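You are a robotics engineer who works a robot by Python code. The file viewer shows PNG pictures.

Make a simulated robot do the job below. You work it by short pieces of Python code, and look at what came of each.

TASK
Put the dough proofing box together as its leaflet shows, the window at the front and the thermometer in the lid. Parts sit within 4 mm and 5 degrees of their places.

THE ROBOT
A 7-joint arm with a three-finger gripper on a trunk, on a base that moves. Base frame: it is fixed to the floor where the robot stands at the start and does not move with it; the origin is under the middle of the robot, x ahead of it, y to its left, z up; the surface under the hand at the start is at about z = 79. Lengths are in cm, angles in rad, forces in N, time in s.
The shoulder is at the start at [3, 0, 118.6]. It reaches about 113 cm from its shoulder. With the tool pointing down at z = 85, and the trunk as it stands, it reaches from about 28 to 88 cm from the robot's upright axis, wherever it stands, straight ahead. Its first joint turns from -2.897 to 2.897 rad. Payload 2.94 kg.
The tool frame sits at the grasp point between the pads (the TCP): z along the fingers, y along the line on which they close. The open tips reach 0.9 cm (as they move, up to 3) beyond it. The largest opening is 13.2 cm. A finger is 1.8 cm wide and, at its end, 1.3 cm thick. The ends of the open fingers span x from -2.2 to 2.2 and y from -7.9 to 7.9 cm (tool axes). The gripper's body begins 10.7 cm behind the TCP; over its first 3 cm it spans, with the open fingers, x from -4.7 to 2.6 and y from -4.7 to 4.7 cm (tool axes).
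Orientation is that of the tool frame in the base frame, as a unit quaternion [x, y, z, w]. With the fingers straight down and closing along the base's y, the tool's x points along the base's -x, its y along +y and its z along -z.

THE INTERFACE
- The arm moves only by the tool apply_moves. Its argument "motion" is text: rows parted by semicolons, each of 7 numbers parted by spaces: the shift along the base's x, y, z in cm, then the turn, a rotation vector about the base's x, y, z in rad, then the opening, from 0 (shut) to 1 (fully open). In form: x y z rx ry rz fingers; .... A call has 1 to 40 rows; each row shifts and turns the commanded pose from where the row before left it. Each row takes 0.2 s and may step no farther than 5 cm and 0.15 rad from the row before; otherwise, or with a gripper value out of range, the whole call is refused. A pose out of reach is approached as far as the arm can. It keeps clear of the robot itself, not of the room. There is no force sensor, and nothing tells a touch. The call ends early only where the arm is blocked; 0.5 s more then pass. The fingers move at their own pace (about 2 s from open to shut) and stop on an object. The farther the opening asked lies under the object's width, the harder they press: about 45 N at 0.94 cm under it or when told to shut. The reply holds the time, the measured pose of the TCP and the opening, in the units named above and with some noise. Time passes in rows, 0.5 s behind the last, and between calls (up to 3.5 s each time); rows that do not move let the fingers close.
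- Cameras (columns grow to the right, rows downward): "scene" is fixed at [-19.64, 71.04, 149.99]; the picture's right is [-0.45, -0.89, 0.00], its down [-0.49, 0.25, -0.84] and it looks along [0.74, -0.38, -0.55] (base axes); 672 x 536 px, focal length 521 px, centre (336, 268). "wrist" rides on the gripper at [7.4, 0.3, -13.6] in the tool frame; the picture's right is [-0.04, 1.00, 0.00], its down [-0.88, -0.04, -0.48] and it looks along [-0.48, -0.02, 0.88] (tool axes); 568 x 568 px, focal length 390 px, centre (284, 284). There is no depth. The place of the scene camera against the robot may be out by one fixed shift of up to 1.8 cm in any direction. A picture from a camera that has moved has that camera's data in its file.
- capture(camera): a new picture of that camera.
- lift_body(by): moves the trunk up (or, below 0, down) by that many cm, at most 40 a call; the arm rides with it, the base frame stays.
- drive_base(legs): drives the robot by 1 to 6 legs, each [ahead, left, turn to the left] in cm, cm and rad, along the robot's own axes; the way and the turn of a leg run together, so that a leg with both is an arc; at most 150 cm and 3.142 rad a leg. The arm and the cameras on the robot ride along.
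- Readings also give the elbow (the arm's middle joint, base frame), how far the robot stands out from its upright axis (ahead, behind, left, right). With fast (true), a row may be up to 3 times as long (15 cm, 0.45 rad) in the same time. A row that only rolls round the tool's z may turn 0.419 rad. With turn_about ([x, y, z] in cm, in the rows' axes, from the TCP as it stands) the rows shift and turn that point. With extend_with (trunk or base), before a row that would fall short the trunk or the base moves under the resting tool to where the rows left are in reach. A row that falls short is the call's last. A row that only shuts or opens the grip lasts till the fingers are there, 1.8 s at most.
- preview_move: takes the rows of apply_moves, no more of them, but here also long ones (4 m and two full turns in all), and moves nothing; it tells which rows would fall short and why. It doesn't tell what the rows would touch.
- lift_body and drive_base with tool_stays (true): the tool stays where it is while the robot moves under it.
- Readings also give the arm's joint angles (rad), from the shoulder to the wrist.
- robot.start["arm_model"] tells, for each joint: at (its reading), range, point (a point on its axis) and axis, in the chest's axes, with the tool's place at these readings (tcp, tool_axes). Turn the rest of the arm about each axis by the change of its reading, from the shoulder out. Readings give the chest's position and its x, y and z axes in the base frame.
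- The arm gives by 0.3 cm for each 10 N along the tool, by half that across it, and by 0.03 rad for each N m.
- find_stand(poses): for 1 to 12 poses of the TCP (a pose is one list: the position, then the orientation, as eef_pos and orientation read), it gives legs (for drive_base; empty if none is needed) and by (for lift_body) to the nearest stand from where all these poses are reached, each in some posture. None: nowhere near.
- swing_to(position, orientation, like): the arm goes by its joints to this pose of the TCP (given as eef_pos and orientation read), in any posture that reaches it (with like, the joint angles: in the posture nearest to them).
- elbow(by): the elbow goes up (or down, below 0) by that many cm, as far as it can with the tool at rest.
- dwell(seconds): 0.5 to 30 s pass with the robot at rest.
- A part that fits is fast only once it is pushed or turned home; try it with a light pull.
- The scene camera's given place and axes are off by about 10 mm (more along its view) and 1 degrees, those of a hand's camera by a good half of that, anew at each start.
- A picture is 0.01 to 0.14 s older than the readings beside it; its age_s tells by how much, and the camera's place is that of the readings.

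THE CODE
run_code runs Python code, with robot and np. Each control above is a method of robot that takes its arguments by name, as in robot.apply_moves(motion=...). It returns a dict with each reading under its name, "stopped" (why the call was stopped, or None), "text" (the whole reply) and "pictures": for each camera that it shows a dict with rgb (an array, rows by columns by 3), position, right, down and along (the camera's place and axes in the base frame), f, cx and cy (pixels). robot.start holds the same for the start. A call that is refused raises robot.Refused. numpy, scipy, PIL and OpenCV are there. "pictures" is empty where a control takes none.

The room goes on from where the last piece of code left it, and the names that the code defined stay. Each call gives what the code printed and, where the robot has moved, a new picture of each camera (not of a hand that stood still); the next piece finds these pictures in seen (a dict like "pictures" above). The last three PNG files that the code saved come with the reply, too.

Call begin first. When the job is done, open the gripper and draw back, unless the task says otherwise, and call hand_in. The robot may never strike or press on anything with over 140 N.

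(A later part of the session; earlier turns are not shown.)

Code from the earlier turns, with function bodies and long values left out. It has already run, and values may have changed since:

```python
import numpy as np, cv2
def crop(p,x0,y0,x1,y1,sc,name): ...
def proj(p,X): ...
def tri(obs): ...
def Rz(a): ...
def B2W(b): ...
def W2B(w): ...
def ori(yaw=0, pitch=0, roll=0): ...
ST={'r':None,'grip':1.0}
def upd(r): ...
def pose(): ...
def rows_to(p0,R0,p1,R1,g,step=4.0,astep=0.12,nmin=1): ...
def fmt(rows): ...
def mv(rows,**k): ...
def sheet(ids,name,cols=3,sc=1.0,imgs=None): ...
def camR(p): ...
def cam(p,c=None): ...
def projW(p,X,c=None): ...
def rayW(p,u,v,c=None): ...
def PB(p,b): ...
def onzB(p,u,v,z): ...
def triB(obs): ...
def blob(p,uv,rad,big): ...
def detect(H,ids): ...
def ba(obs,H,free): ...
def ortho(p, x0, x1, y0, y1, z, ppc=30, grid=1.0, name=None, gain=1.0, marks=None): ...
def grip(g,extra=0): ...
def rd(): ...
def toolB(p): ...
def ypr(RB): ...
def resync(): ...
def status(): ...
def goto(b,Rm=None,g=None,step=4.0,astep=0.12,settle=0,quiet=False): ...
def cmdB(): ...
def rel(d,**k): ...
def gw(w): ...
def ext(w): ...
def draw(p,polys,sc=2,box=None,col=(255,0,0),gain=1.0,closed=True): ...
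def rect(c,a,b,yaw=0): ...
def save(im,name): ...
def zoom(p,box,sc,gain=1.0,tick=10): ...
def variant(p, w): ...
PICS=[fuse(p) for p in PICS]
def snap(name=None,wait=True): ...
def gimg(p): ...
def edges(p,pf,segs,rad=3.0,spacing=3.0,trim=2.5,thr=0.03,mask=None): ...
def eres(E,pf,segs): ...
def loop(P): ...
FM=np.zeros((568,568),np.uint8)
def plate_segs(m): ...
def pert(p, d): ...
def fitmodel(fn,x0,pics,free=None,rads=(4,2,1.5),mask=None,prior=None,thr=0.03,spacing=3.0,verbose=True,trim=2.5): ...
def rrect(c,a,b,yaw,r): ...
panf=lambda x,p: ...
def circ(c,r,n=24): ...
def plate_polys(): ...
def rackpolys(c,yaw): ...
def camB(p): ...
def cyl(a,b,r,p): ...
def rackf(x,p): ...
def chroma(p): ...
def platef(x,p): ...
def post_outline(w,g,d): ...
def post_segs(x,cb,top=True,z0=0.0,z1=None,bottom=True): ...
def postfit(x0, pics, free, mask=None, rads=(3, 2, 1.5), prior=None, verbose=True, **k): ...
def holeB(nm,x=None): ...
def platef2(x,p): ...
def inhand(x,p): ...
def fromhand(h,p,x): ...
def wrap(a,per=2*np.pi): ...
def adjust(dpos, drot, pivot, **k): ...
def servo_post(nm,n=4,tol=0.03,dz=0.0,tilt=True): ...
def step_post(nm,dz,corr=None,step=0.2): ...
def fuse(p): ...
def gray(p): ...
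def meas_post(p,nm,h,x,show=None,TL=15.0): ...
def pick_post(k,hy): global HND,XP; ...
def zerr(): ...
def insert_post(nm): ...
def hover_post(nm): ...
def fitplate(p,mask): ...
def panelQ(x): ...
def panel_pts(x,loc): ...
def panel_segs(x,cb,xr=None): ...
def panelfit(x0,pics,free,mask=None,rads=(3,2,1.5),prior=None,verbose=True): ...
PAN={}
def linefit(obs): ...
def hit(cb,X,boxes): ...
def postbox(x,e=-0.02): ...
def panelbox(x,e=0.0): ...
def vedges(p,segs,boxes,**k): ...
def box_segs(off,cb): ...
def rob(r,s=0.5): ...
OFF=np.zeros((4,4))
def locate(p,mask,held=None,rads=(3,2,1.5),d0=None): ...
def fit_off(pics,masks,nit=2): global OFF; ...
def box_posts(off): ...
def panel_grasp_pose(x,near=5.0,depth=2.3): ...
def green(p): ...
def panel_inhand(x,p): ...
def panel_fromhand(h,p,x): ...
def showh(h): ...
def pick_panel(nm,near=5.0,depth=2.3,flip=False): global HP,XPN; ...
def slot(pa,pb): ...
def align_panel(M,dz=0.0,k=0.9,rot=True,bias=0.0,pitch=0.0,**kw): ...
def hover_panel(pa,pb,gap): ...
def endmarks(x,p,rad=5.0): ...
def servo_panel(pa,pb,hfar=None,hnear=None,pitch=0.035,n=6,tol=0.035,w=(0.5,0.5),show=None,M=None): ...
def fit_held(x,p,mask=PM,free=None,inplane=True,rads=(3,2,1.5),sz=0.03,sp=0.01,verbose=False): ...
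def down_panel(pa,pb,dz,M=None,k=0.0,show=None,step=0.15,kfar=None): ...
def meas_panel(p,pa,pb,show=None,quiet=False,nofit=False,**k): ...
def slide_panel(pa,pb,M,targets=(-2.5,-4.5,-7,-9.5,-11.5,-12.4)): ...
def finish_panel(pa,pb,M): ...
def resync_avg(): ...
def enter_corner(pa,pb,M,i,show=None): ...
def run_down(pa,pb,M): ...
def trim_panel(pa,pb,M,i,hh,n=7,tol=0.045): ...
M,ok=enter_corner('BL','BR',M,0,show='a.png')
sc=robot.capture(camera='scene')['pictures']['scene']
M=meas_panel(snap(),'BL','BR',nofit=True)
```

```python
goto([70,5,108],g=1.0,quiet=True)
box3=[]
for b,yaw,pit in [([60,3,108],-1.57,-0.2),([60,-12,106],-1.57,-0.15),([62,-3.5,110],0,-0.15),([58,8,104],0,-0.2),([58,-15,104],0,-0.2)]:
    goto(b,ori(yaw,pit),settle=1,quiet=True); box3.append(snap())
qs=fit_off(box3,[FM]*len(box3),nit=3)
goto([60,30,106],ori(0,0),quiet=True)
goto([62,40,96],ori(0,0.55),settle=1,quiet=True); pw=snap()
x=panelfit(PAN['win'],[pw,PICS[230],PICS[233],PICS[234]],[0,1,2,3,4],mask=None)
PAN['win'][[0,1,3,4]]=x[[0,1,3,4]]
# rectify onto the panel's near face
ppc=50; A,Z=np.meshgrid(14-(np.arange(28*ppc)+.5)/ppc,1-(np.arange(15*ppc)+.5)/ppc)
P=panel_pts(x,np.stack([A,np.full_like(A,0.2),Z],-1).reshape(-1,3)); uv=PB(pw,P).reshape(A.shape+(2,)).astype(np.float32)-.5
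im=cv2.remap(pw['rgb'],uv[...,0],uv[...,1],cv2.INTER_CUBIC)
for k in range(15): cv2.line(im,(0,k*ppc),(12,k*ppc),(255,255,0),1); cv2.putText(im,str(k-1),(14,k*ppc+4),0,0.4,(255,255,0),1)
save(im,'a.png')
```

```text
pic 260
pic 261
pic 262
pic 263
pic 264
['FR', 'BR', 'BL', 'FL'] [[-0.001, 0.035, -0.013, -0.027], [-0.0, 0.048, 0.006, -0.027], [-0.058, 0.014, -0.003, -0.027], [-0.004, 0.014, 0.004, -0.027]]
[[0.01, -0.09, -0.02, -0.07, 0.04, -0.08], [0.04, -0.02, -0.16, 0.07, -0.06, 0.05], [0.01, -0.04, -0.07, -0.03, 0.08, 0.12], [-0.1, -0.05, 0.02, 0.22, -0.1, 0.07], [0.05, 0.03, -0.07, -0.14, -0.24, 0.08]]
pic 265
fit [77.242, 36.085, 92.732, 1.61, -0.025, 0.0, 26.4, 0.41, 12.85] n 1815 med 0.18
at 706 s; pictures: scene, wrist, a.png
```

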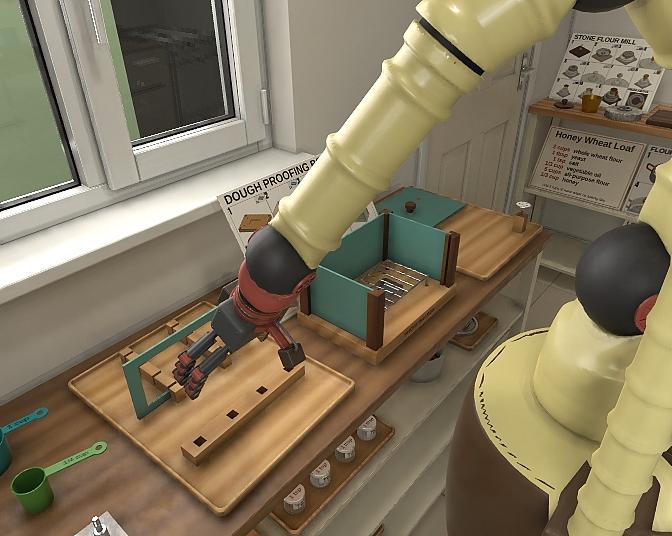

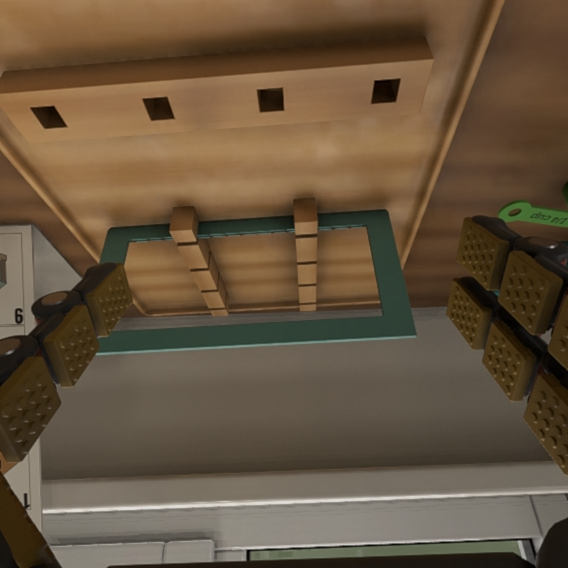

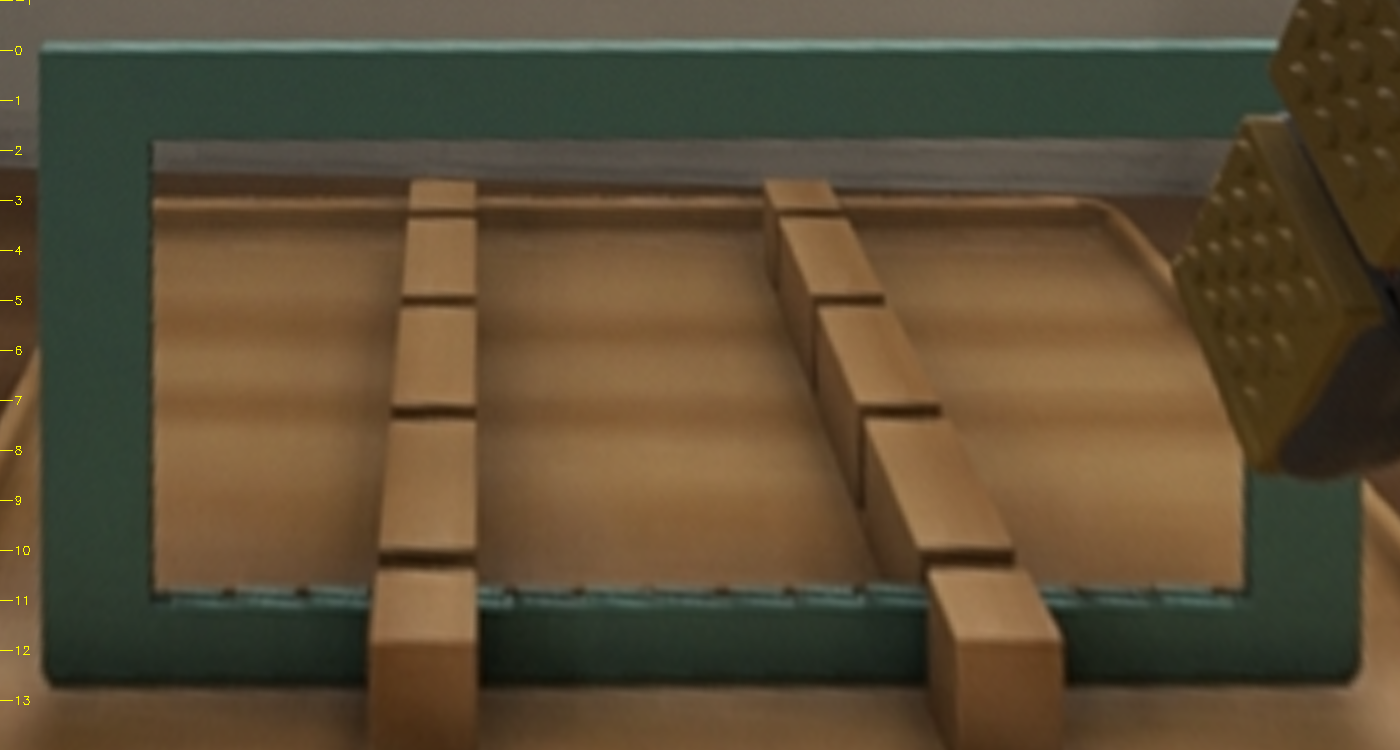

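```python
goto([62,40,106],ori(0,0),quiet=True)
PAN['win'][2]=92.8; PAN['win'][8]=12.8
x=PAN['win'].copy(); x[3]-=np.pi; x[4]*=-1
g,Rg=panel_grasp_pose(x,4.6,-0.55); up=panelQ(x).apply([0,0,1])
goto(g+up*11,Rg,g=gw(2.2),quiet=True)
goto(g+up*4.5,settle=1)
pick_panel('win',near=4.6,depth=-0.55,flip=True)
sc=robot.capture(camera='scene')['pictures']['scene']; crop(sc,90,250,270,430,6,'b.png')
```

```text
t 711.5 B [76.87 44.4  97.87] ypr -1.534 0.003 0.025 err [ 0.09 -0.28  0.02] aerr [-0.003, -0.001, -0.002] open 2.19 
pic 266
[77.162, 36.171, 92.768, -1.531, 0.027, -0.003, 26.4, 0.41, 12.8]
t 713.3 B [76.75 44.53 93.34] ypr -1.532 0.001 0.024 err [-0.02 -0.33  0.05] aerr [-0.001, 0.003, -0.001] open 2.19 
pic 267
rel [-0.02 -0.   -0.06] [0.0023, -0.0041, 0.002]
inhand pos [-8.603, -0.0, 0.584] rot(roll,pitch,yaw) [0.0042, -0.0032, 0.002]
opening 0.99
opening 0.43
pic 268
inhand pos [-8.631, 0.048, 0.502] rot(roll,pitch,yaw) [-0.0016, -0.0069, 0.0052]
t 719.3 B [76.84 44.43 97.38] ypr -1.534 -0.003 0.027 err [ 0.18 -0.42  0.09] aerr [0.003, 0.0, -0.003] open 0.43 
pic 269
inhand pos [-8.628, 0.057, 0.502] rot(roll,pitch,yaw) [-0.0017, -0.007, 0.005]
at 720 s; pictures: scene, wrist, a.png, b.png
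```

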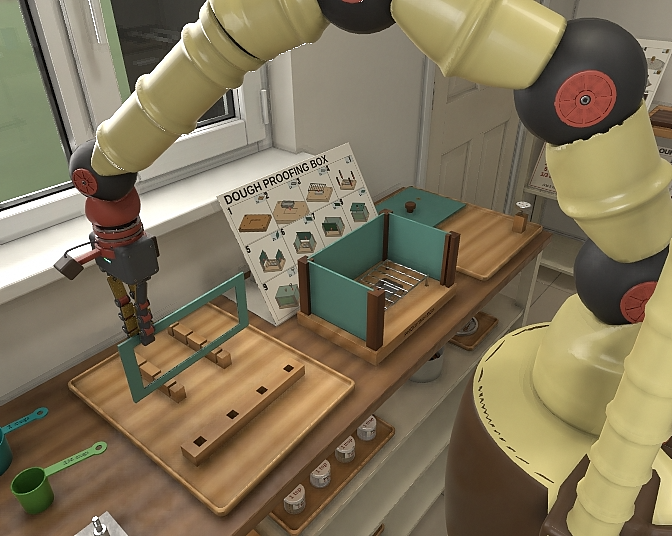

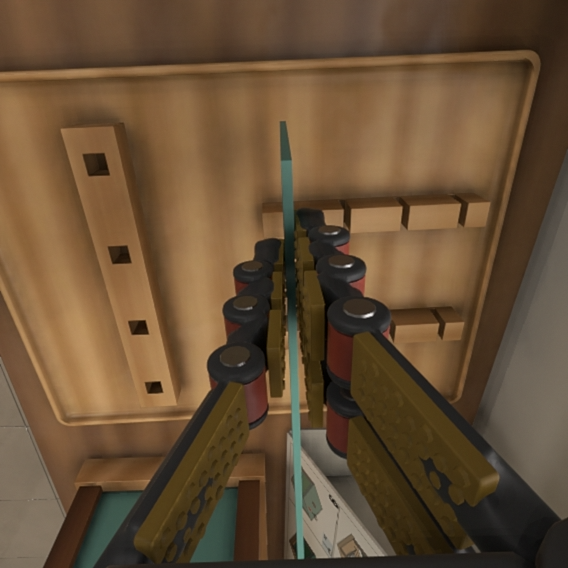

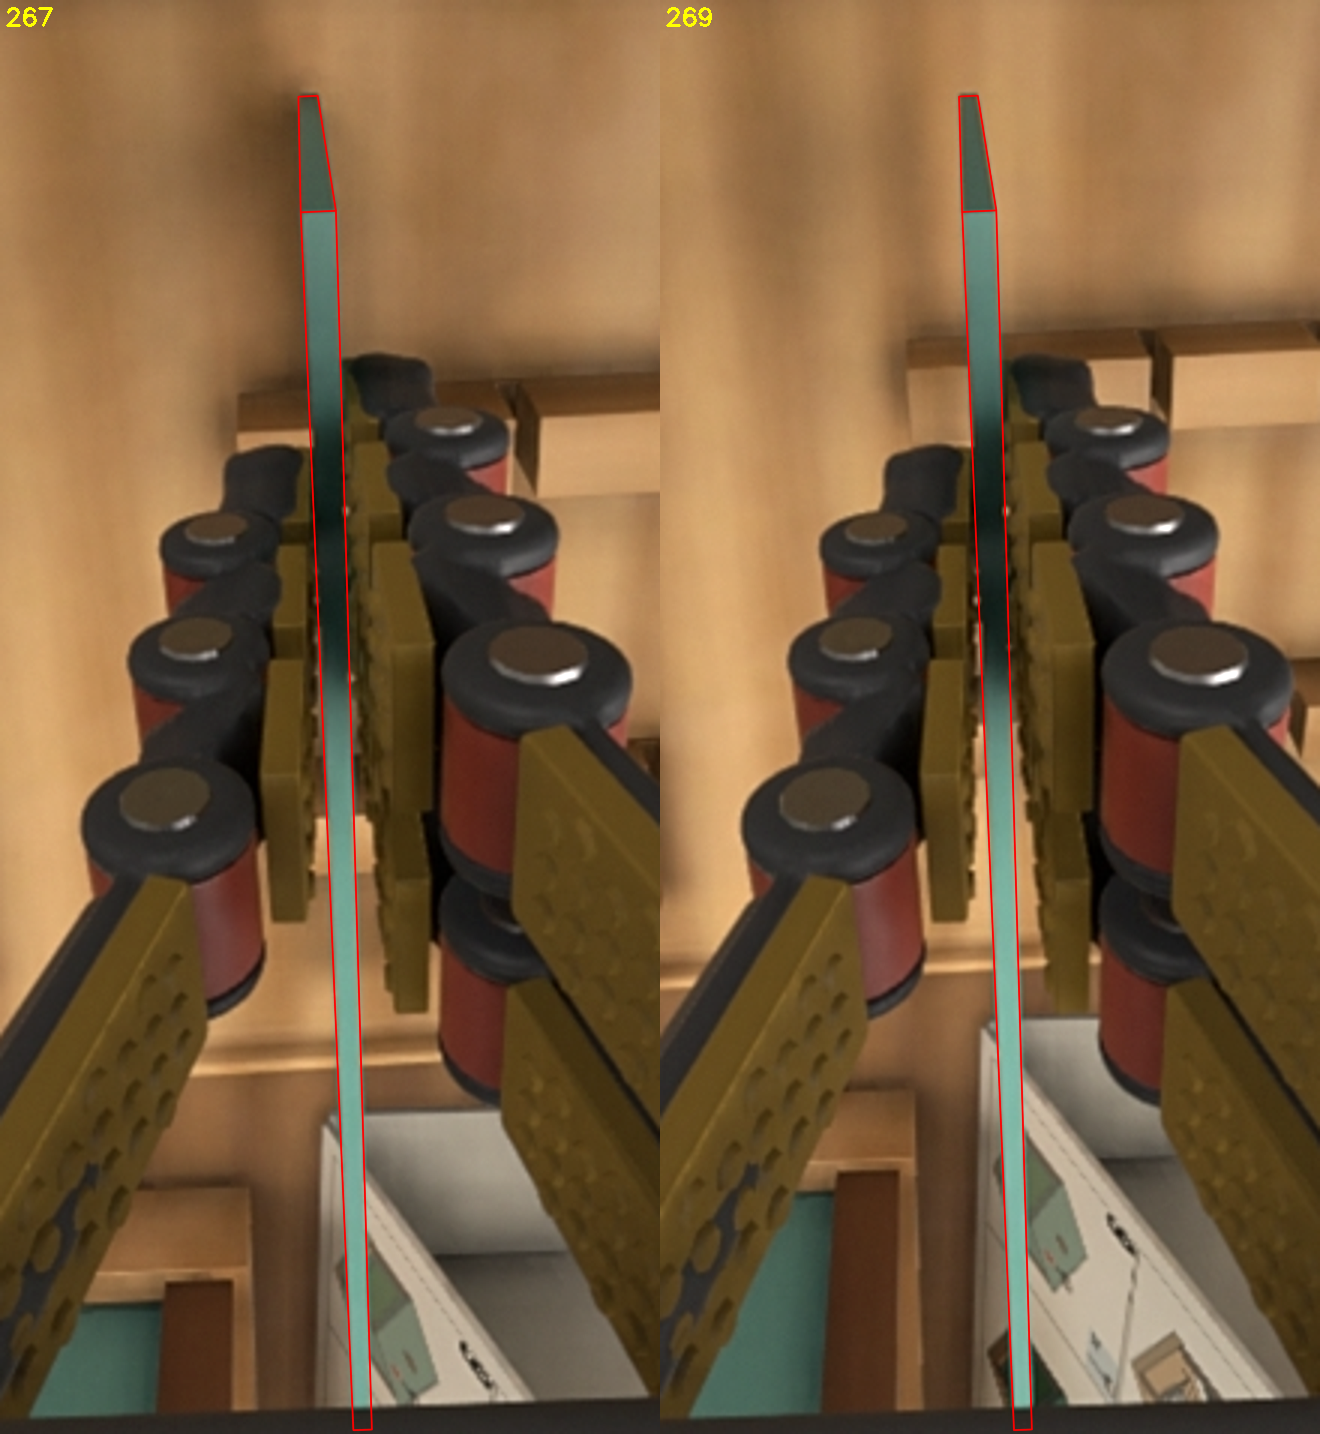

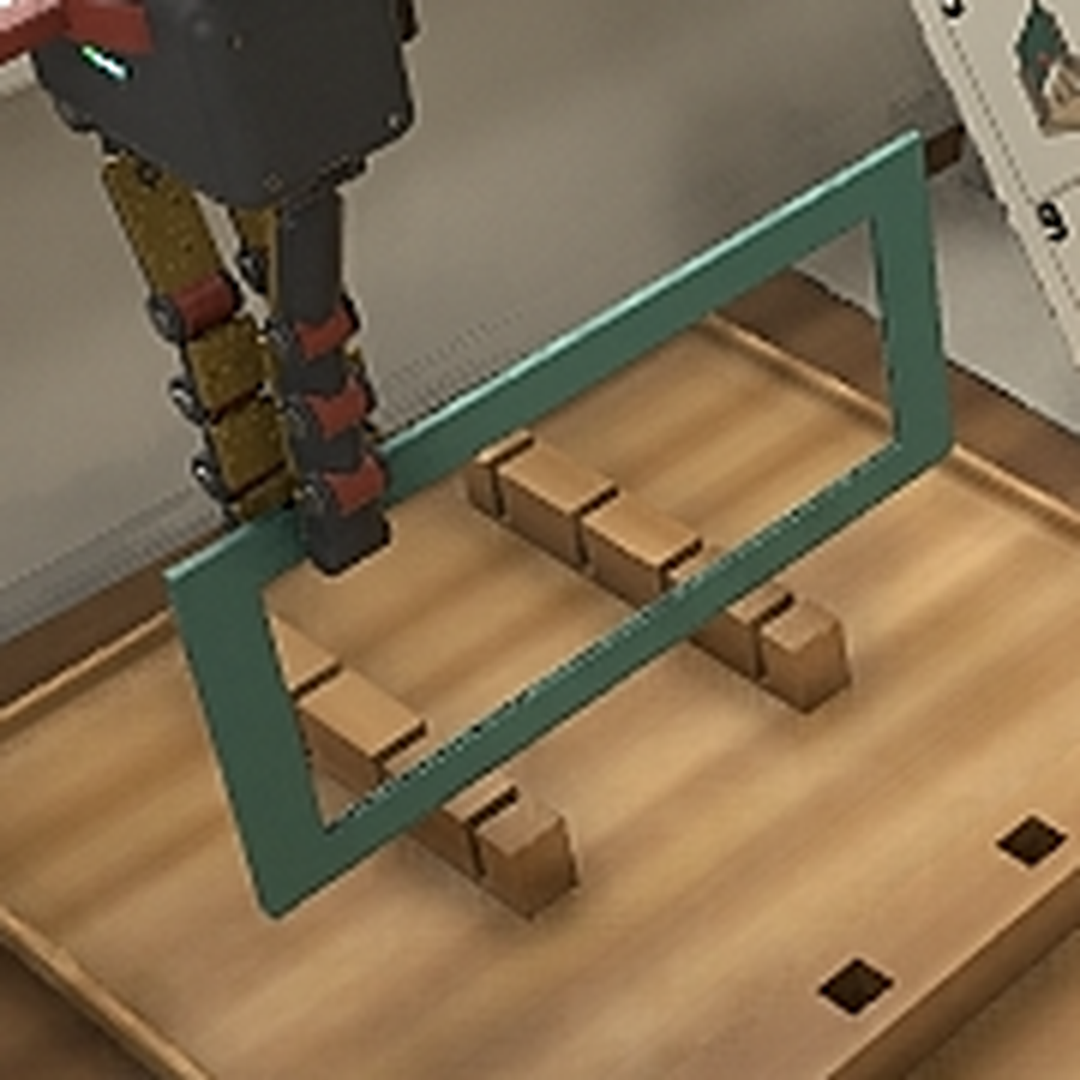

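```python
b=cmdB(); goto([b[0]-0.3,b[1],112.5],ori(-1.532,0,0),step=2.5,quiet=True)
t,Rt=hover_panel('FL','FR',3.0); print(t)
goto([t[0],35,112.5],Rt,step=3,quiet=True)
goto([t[0],t[1],112.5],step=3,quiet=True)
t,Rt=hover_panel('FL','FR',1.5); goto(t,Rt,step=1.0,settle=2); ST['dloc']=np.zeros(6); XPN[7]=0.39
p=snap(); M=meas_panel(p,'FL','FR'); HP=M['hand']
M,ok=servo_panel('FL','FR',hfar=0.5,pitch=0.024,M=M,n=3,tol=0.06,show='a.png')
```

```text
[ 55.4    5.18 111.84]
t 728.6 B [ 55.62   4.76 110.4 ] ypr -1.579 -0.009 0.003 err [ 0.22 -0.41  0.06] aerr [0.002, -0.002, -0.003] open 0.43 
pic 270
lat [0.156, 0.043] gap [0.488, -0.256] h [1.56, 1.43] roll -0.0002 pitch 0.0048 | n 565 med 0.23 [-0.04 -0.06 -0.09] | inhand pos [-8.602, 0.07, 0.503] rot(roll,pitch,yaw) [-0.0026, -0.0032, 0.0054]
pic 271
lat [-0.076, -0.18] gap [0.161, 0.076] h [1.11, 0.6] roll 0.0002 pitch 0.0192 | n 545 med 0.25 [-0.1  -0.07  0.01] | inhand pos [-8.603, 0.068, 0.503] rot(roll,pitch,yaw) [-0.0026, -0.0029, 0.0055]
pic 272
lat [-0.093, 0.031] gap [0.171, 0.067] h [1.06, 0.5] roll -0.0018 pitch 0.0212 | n 547 med 0.24 [-0.04 -0.12 -0.06] | inhand pos [-8.603, 0.069, 0.503] rot(roll,pitch,yaw) [-0.003, -0.0031, 0.0054]
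at 732 s; pictures: scene, wrist, a.png
```

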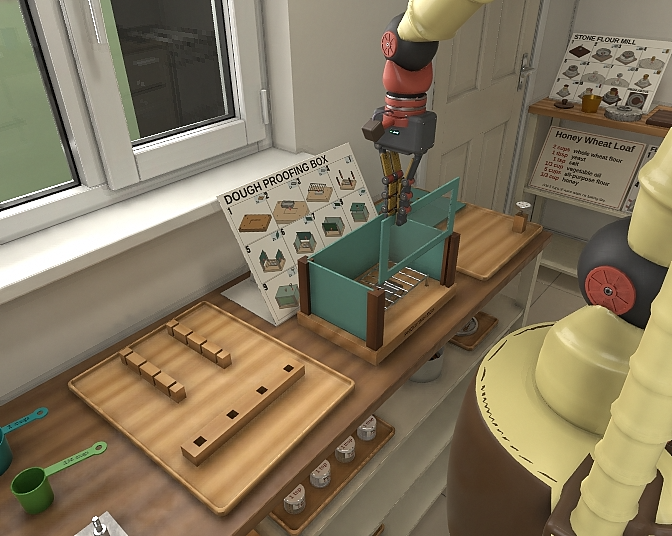

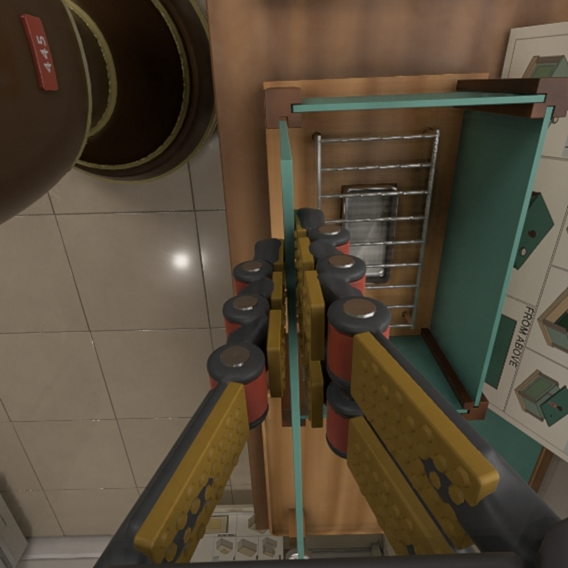

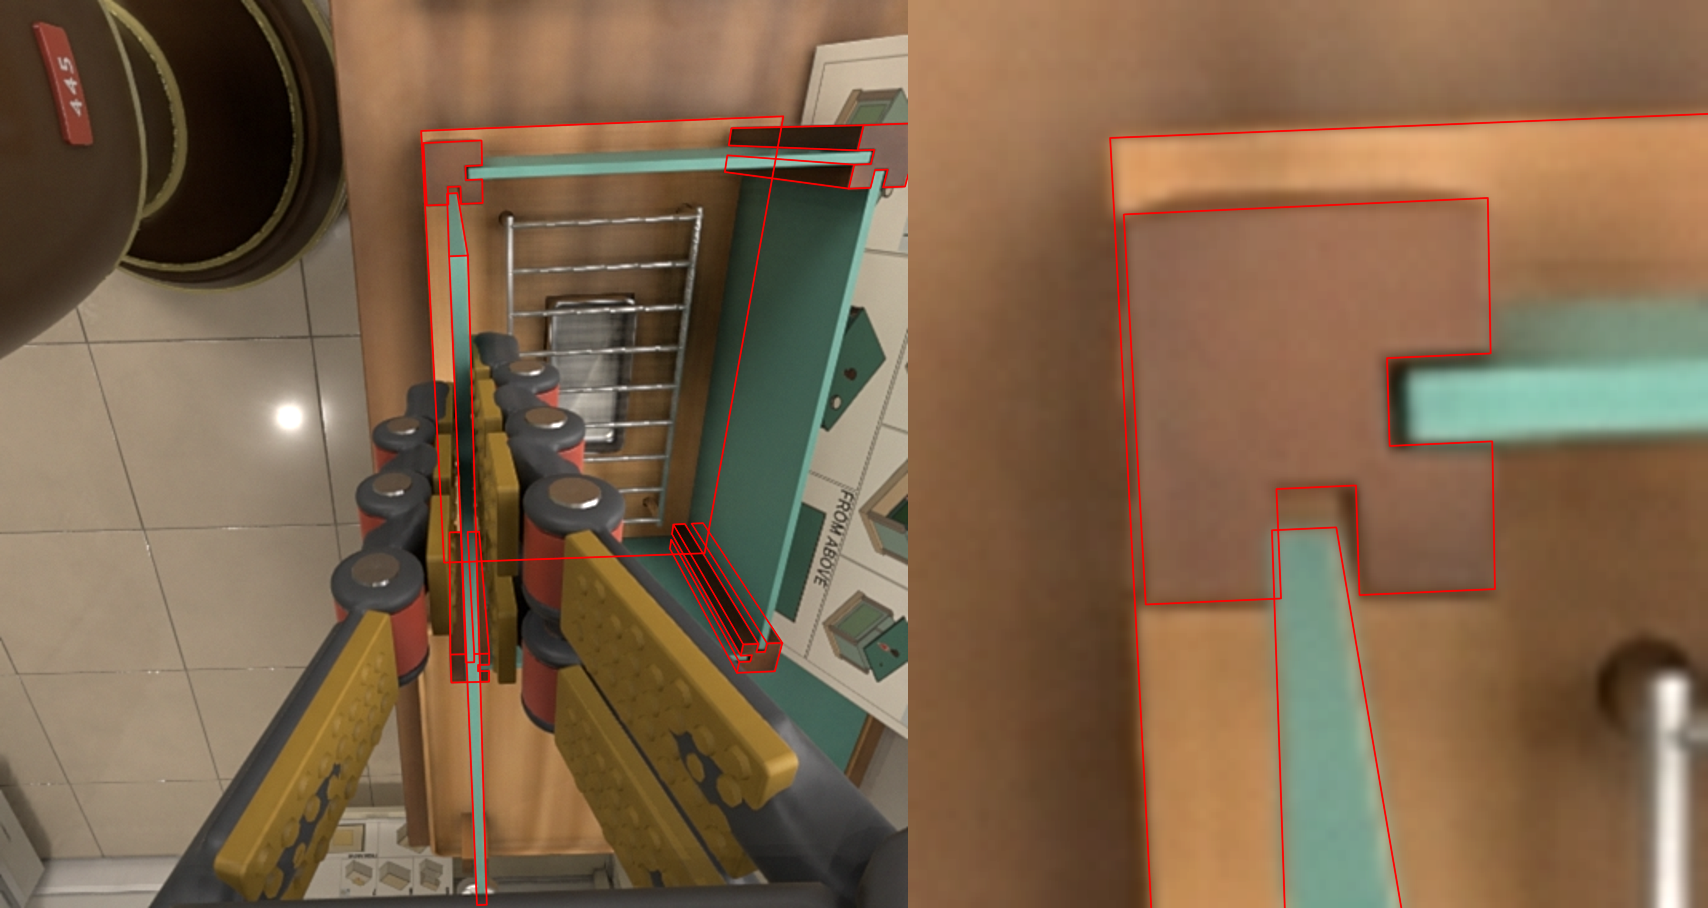

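```python
M,ok=enter_corner('FL','FR',M,1); print('far',ok)
q=M['q']; c=PB(q,slot('FL','FR')[1]).astype(int)
save(draw(q,[np.array(s) for s in box_segs(OFF,camB(q))]+[np.array(s) for s in panel_segs(M['x'],camB(q))],14,(c[0]-30,c[1]-30,c[0]+30,c[1]+25),gain=1.6),'c.png')
if ok: M,ok=enter_corner('FL','FR',M,0,show='a.png'); print('near',ok)
sc=robot.capture(camera='scene')['pictures']['scene']; crop(sc,360,210,475,310,10,'b.png')
```

```text
pic 273
lat [-0.019, 0.102] gap [0.032, 0.205] h [0.81, 0.25] roll -0.0028 pitch 0.0210 | n 532 med 0.25 [-0.03 -0.09 -0.08] | inhand pos [-8.603, 0.07, 0.503] rot(roll,pitch,yaw) [-0.0036, -0.0027, 0.0054]
pic 274
lat [0.02, -0.086] gap [-0.024, 0.263] h [0.73, 0.14] roll -0.0028 pitch 0.0224 | n 539 med 0.23 [-0.05 -0.09 -0.08] | inhand pos [-8.603, 0.07, 0.503] rot(roll,pitch,yaw) [-0.0036, -0.0029, 0.0056]
pic 275
lat [0.077, -0.027] gap [-0.007, 0.246] h [0.75, 0.15] roll -0.0013 pitch 0.0226 | n 545 med 0.23 [-0.07 -0.02  0.01] | inhand pos [-8.603, 0.07, 0.503] rot(roll,pitch,yaw) [-0.0023, -0.003, 0.0056]
pic 276
lat [0.077, -0.025] gap [0.057, 0.181] h [0.25, -0.35] roll -0.0014 pitch 0.0230 | n 544 med 0.22 [-0.05 -0.12 -0.08] | inhand pos [-8.603, 0.069, 0.503] rot(roll,pitch,yaw) [-0.0025, -0.003, 0.0055]
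   zerr 0.17 0.16
far True
pic 277
lat [0.025, -0.052] gap [0.163, 0.076] h [0.19, -0.44] roll -0.0026 pitch 0.0241 | n 548 med 0.21 [0.03 0.   0.  ] | inhand pos [-8.603, 0.07, 0.503] rot(roll,pitch,yaw) [-0.0033, -0.0028, 0.0057]
pic 278
lat [0.031, -0.065] gap [0.07, 0.168] h [-0.36, -0.97] roll -0.0033 pitch 0.0231 | n 547 med 0.22 [-0.03 -0.02  0.02] | inhand pos [-8.603, 0.07, 0.502] rot(roll,pitch,yaw) [-0.0039, -0.0026, 0.0057]
   zerr 0.07 0.08
near True
at 740 s; pictures: scene, wrist, c.png, a.png, b.png
```

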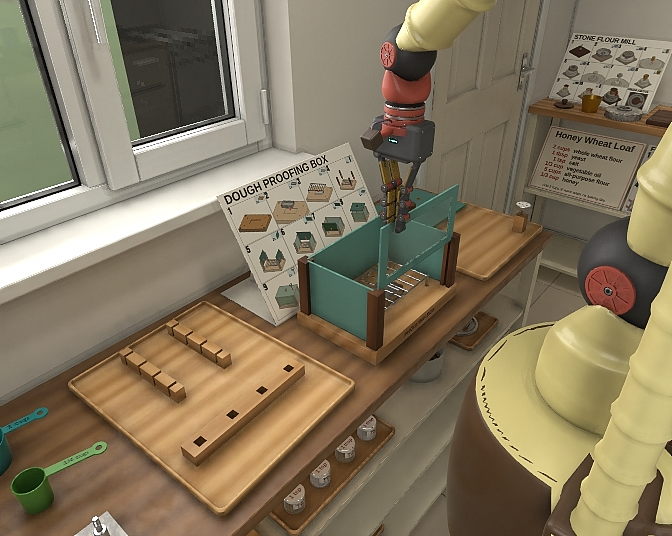

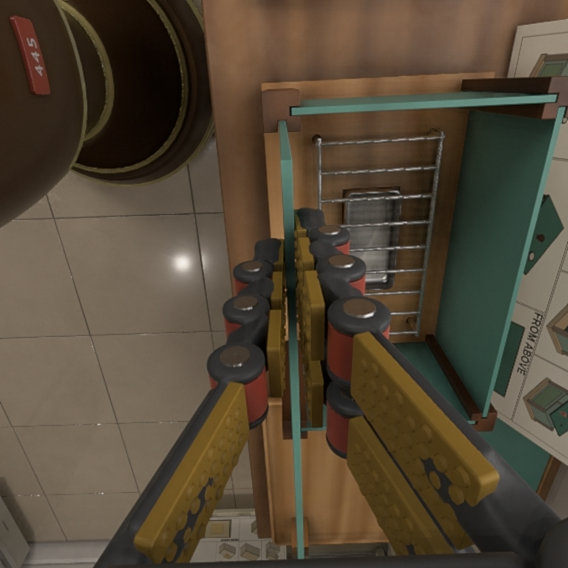

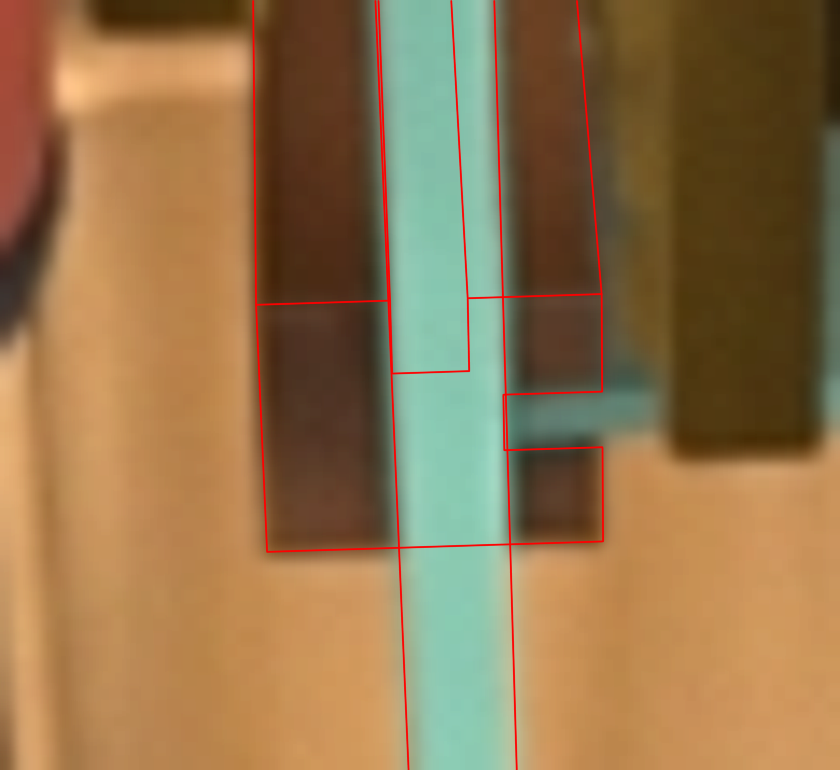

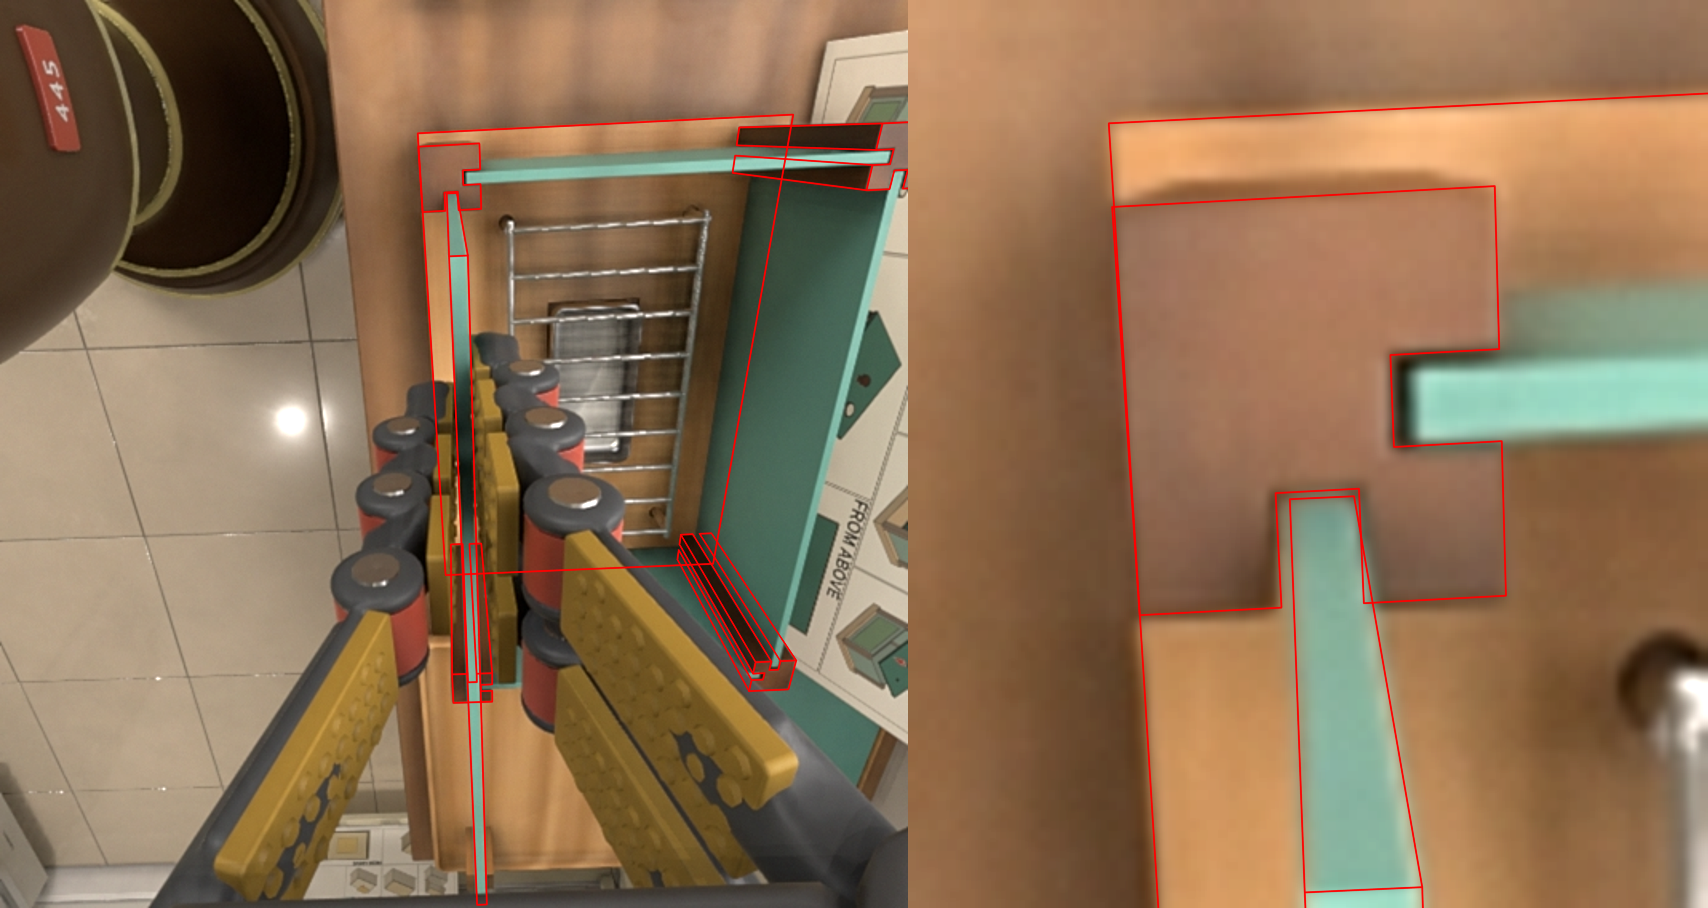

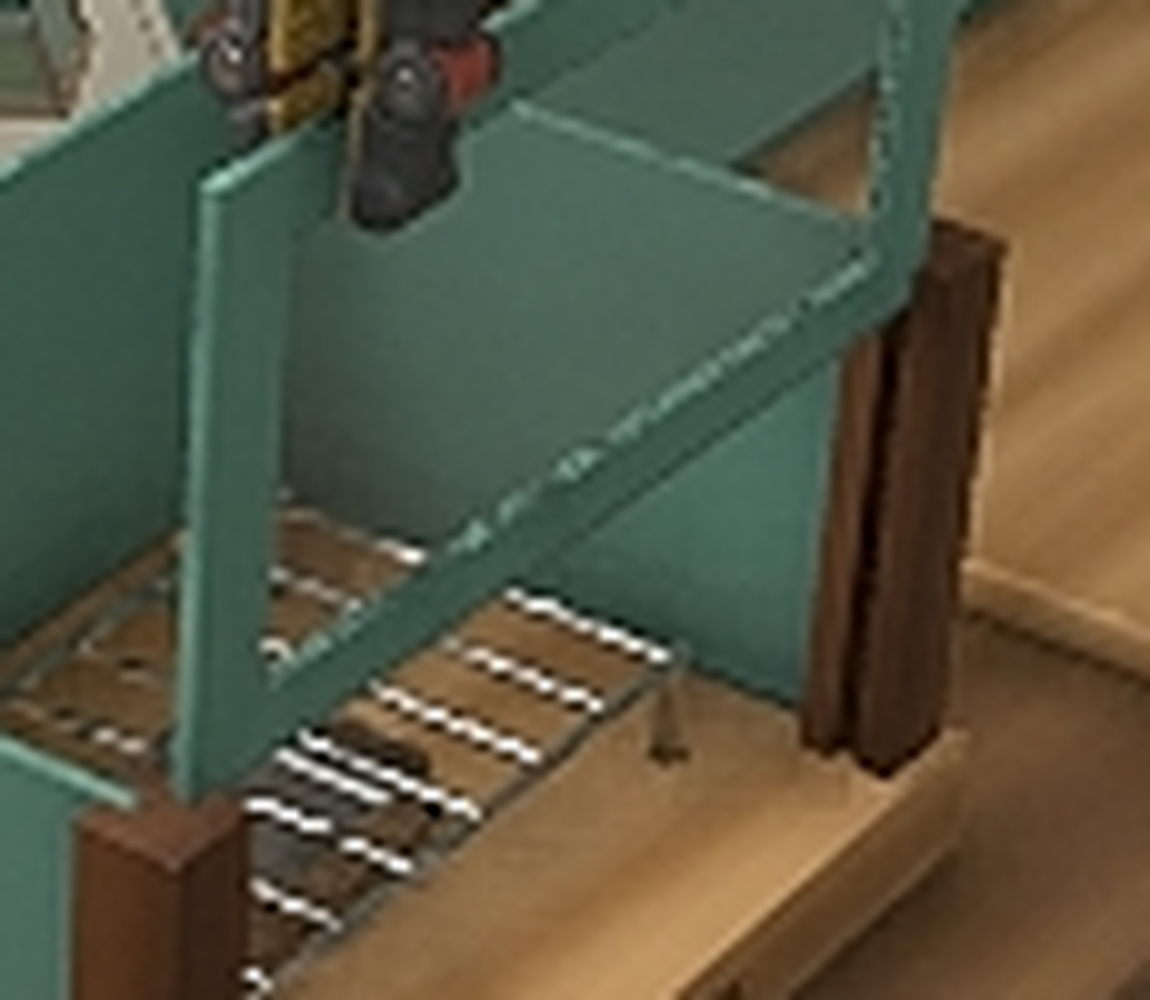

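```python
rel(M['u']*0.04+[0,0,-0.4],step=0.15,settle=1,quiet=True); M=meas_panel(snap(),'FL','FR',nofit=True); print(zerr())
assert zerr()<0.25 and M['h'][0]<-0.55
run_down('FL','FR',M)
goto([58,4,108],g=1.0,quiet=True)
box4=[]
for b,yaw,pit in [([64,3,108],-1.57,-0.2),([64,-12,106],-1.57,-0.15),([62,-3.5,111],0,-0.15),([63,8,104],0,-0.2),([63,-15,104],0,-0.2)]:
    goto(b,ori(yaw,pit),settle=1,quiet=True); box4.append(snap())
qs=fit_off(box4,[FM]*len(box4),nit=3)
save(draw(qs[2],[],3.2,(50,80,520,390),gain=1.4),'a.png')
```

```text
pic 279
lat [0.096, 0.007] gap [0.119, 0.12] h [-0.76, -1.38] roll -0.0004 pitch 0.0232 | n 551 med 0.22 [ 0.02 -0.11 -0.08] | top marks [0.0]
0.14343356971932053
pic 280
lat [0.072, -0.025] gap [0.136, 0.103] h [-1.37, -1.99] roll -0.0017 pitch 0.0232 | n 535 med 0.20 [ 0.03 -0.09  0.07] | top marks [0.0]
pic 281
lat [0.039, 0.139] gap [0.158, 0.075] h [-1.7, -1.56] roll 0.0024 pitch -0.0051 | n 596 med 0.22 [ 0.05 -0.04  0.03] | top marks [0.0]
pic 282
lat [0.057, 0.154] gap [0.142, 0.09] h [-2.55, -2.41] roll 0.0026 pitch -0.0055 | n 568 med 0.19 [ 0.04 -0.03 -0.1 ] | top marks [0.0]
   zerr 0.25 0.25
pic 283
lat [0.014, -0.099] gap [0.061, 0.171] h [-4.69, -4.57] roll 0.0027 pitch -0.0045 | n 555 med 0.20 [ 0.   -0.03 -0.09] | top marks [0.1]
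   zerr 0.11 0.11
pic 284
lat [-0.006, -0.117] gap [0.161, 0.071] h [-7.06, -6.94] roll 0.0029 pitch -0.0048 | n 550 med 0.22 [ 0.01 -0.03 -0.11] | top marks [0.2]
   zerr 0.12 0.12
pic 285
lat [-0.039, 0.084] gap [0.145, 0.087] h [-9.47, -9.39] roll -0.0003 pitch -0.0033 | n 497 med 0.22 [ 0.05 -0.13 -0.05] | top marks [0.1]
   zerr 0.15 0.15
pic 286
lat [-0.042, 0.048] gap [0.134, 0.098] h [-11.54, -11.49] roll -0.0059 pitch -0.0021 | n 473 med 0.22 [ 0.1   0.06 -0.01] | top marks [0.1]
   zerr 0.14 0.15
pic 287
lat [-0.021, -0.061] gap [0.118, 0.114] h [-12.37, -12.33] roll 0.0011 pitch -0.0013 | n 478 med 0.21 [ 0.05 -0.03 -0.01] | top marks [-0.1]
   zerr 0.09 0.08
pic 288
lat [-0.015, -0.07] gap [0.165, 0.067] h [-12.98, -12.87] roll 0.0023 pitch -0.0042 | n 484 med 0.22 [-0.   -0.01 -0.09] | top marks [-0.1]
   zerr 0.31
opening 0.98
opening 2.21
pic 289
pic 290
pic 291
pic 292
pic 293
pic 294
pic 295
['FR', 'BR', 'BL', 'FL'] [[-0.021, 0.043, -0.0, 0.023], [-0.032, 0.032, 0.006, 0.023], [-0.068, -0.029, 0.006, 0.023], [-0.016, -0.045, -0.007, 0.023]]
[[-0.0, -0.01, -0.09, 0.12, -0.01, 0.06], [0.01, -0.05, -0.09, 0.08, -0.08, 0.19], [0.13, -0.08, -0.01, 0.16, 0.05, 0.02], [-0.07, 0.01, -0.06, 0.1, 0.05, 0.04], [0.02, 0.0, -0.1, -0.16, 0.07, -0.04]]
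at 779 s; pictures: scene, wrist, a.png
```

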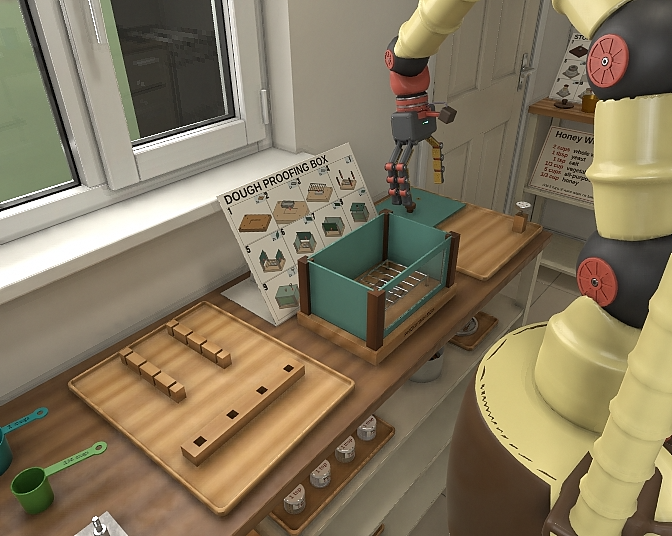

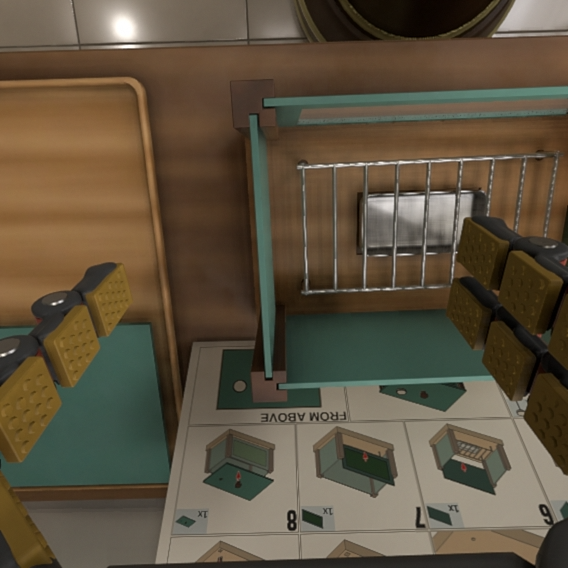

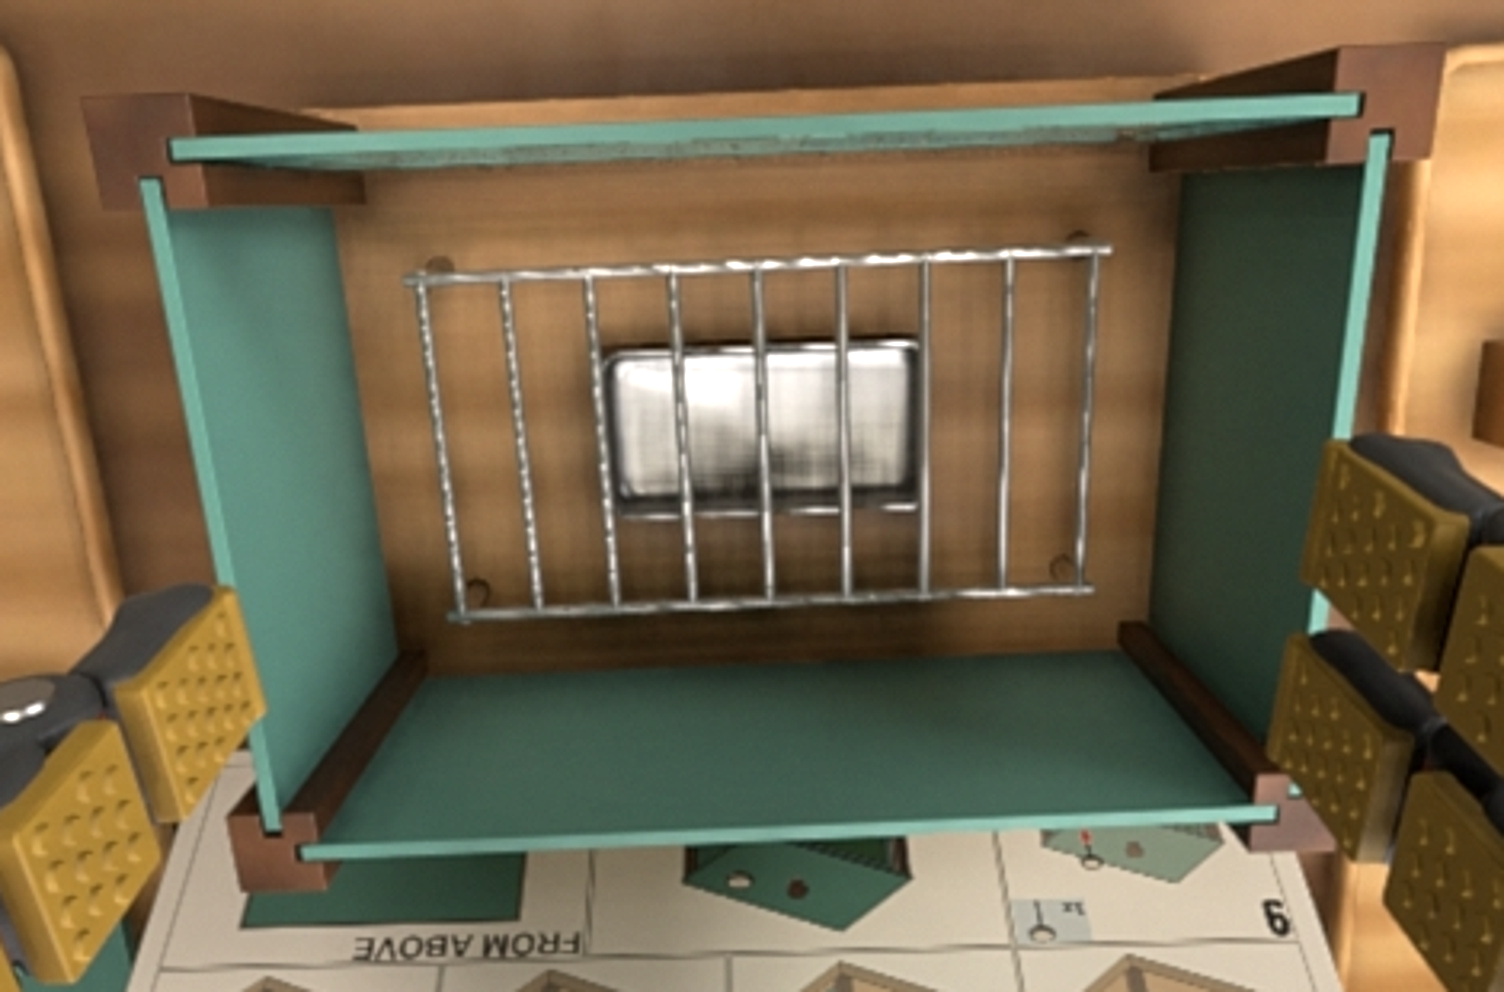

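```python
goto([60,0,112],ori(0,0),quiet=True)
r=upd(robot.drive_base(legs=[[-0.8,-36,0]])); print(r['stopped'],W2B(r['robot x, y, heading'][:2]+[0]),r['robot x, y, heading'][2])
resync_avg(); status()
ld=[]
for b,yaw,pit in [([80,-45,103],0,-0.15),([74,-45,92],0,0.3),([83,-42,100],-1.57,-0.1),([83,-49,100],1.57,-0.1),([68,-45,88],0,0.7)]:
    if yaw!=0 or len(ld)==4: goto([78,-45,104],ori(yaw,0),quiet=True)
    goto(b,ori(yaw,pit),settle=1,quiet=True); ld.append(snap())
sheet([q['id'] for q in ld],'a.png',3,1.0)
save(zoom(ld[-1],(120,120,460,340),4.5,1.3,20),'b.png')
```

```text
None [ 11.64 -20.3    0.  ] 0.392
[0.04 0.02 0.04]
t 786.9 B [ 58.46 -36.38 112.16] ypr -0.001 -0.002 -0.002 err [-0.04  0.03 -0.03] aerr [-0.0, 0.0, -0.0] open 13.19 
pic 296
pic 297
pic 298
pic 299
pic 300
at 810 s; pictures: scene, wrist, a.png, b.png
```

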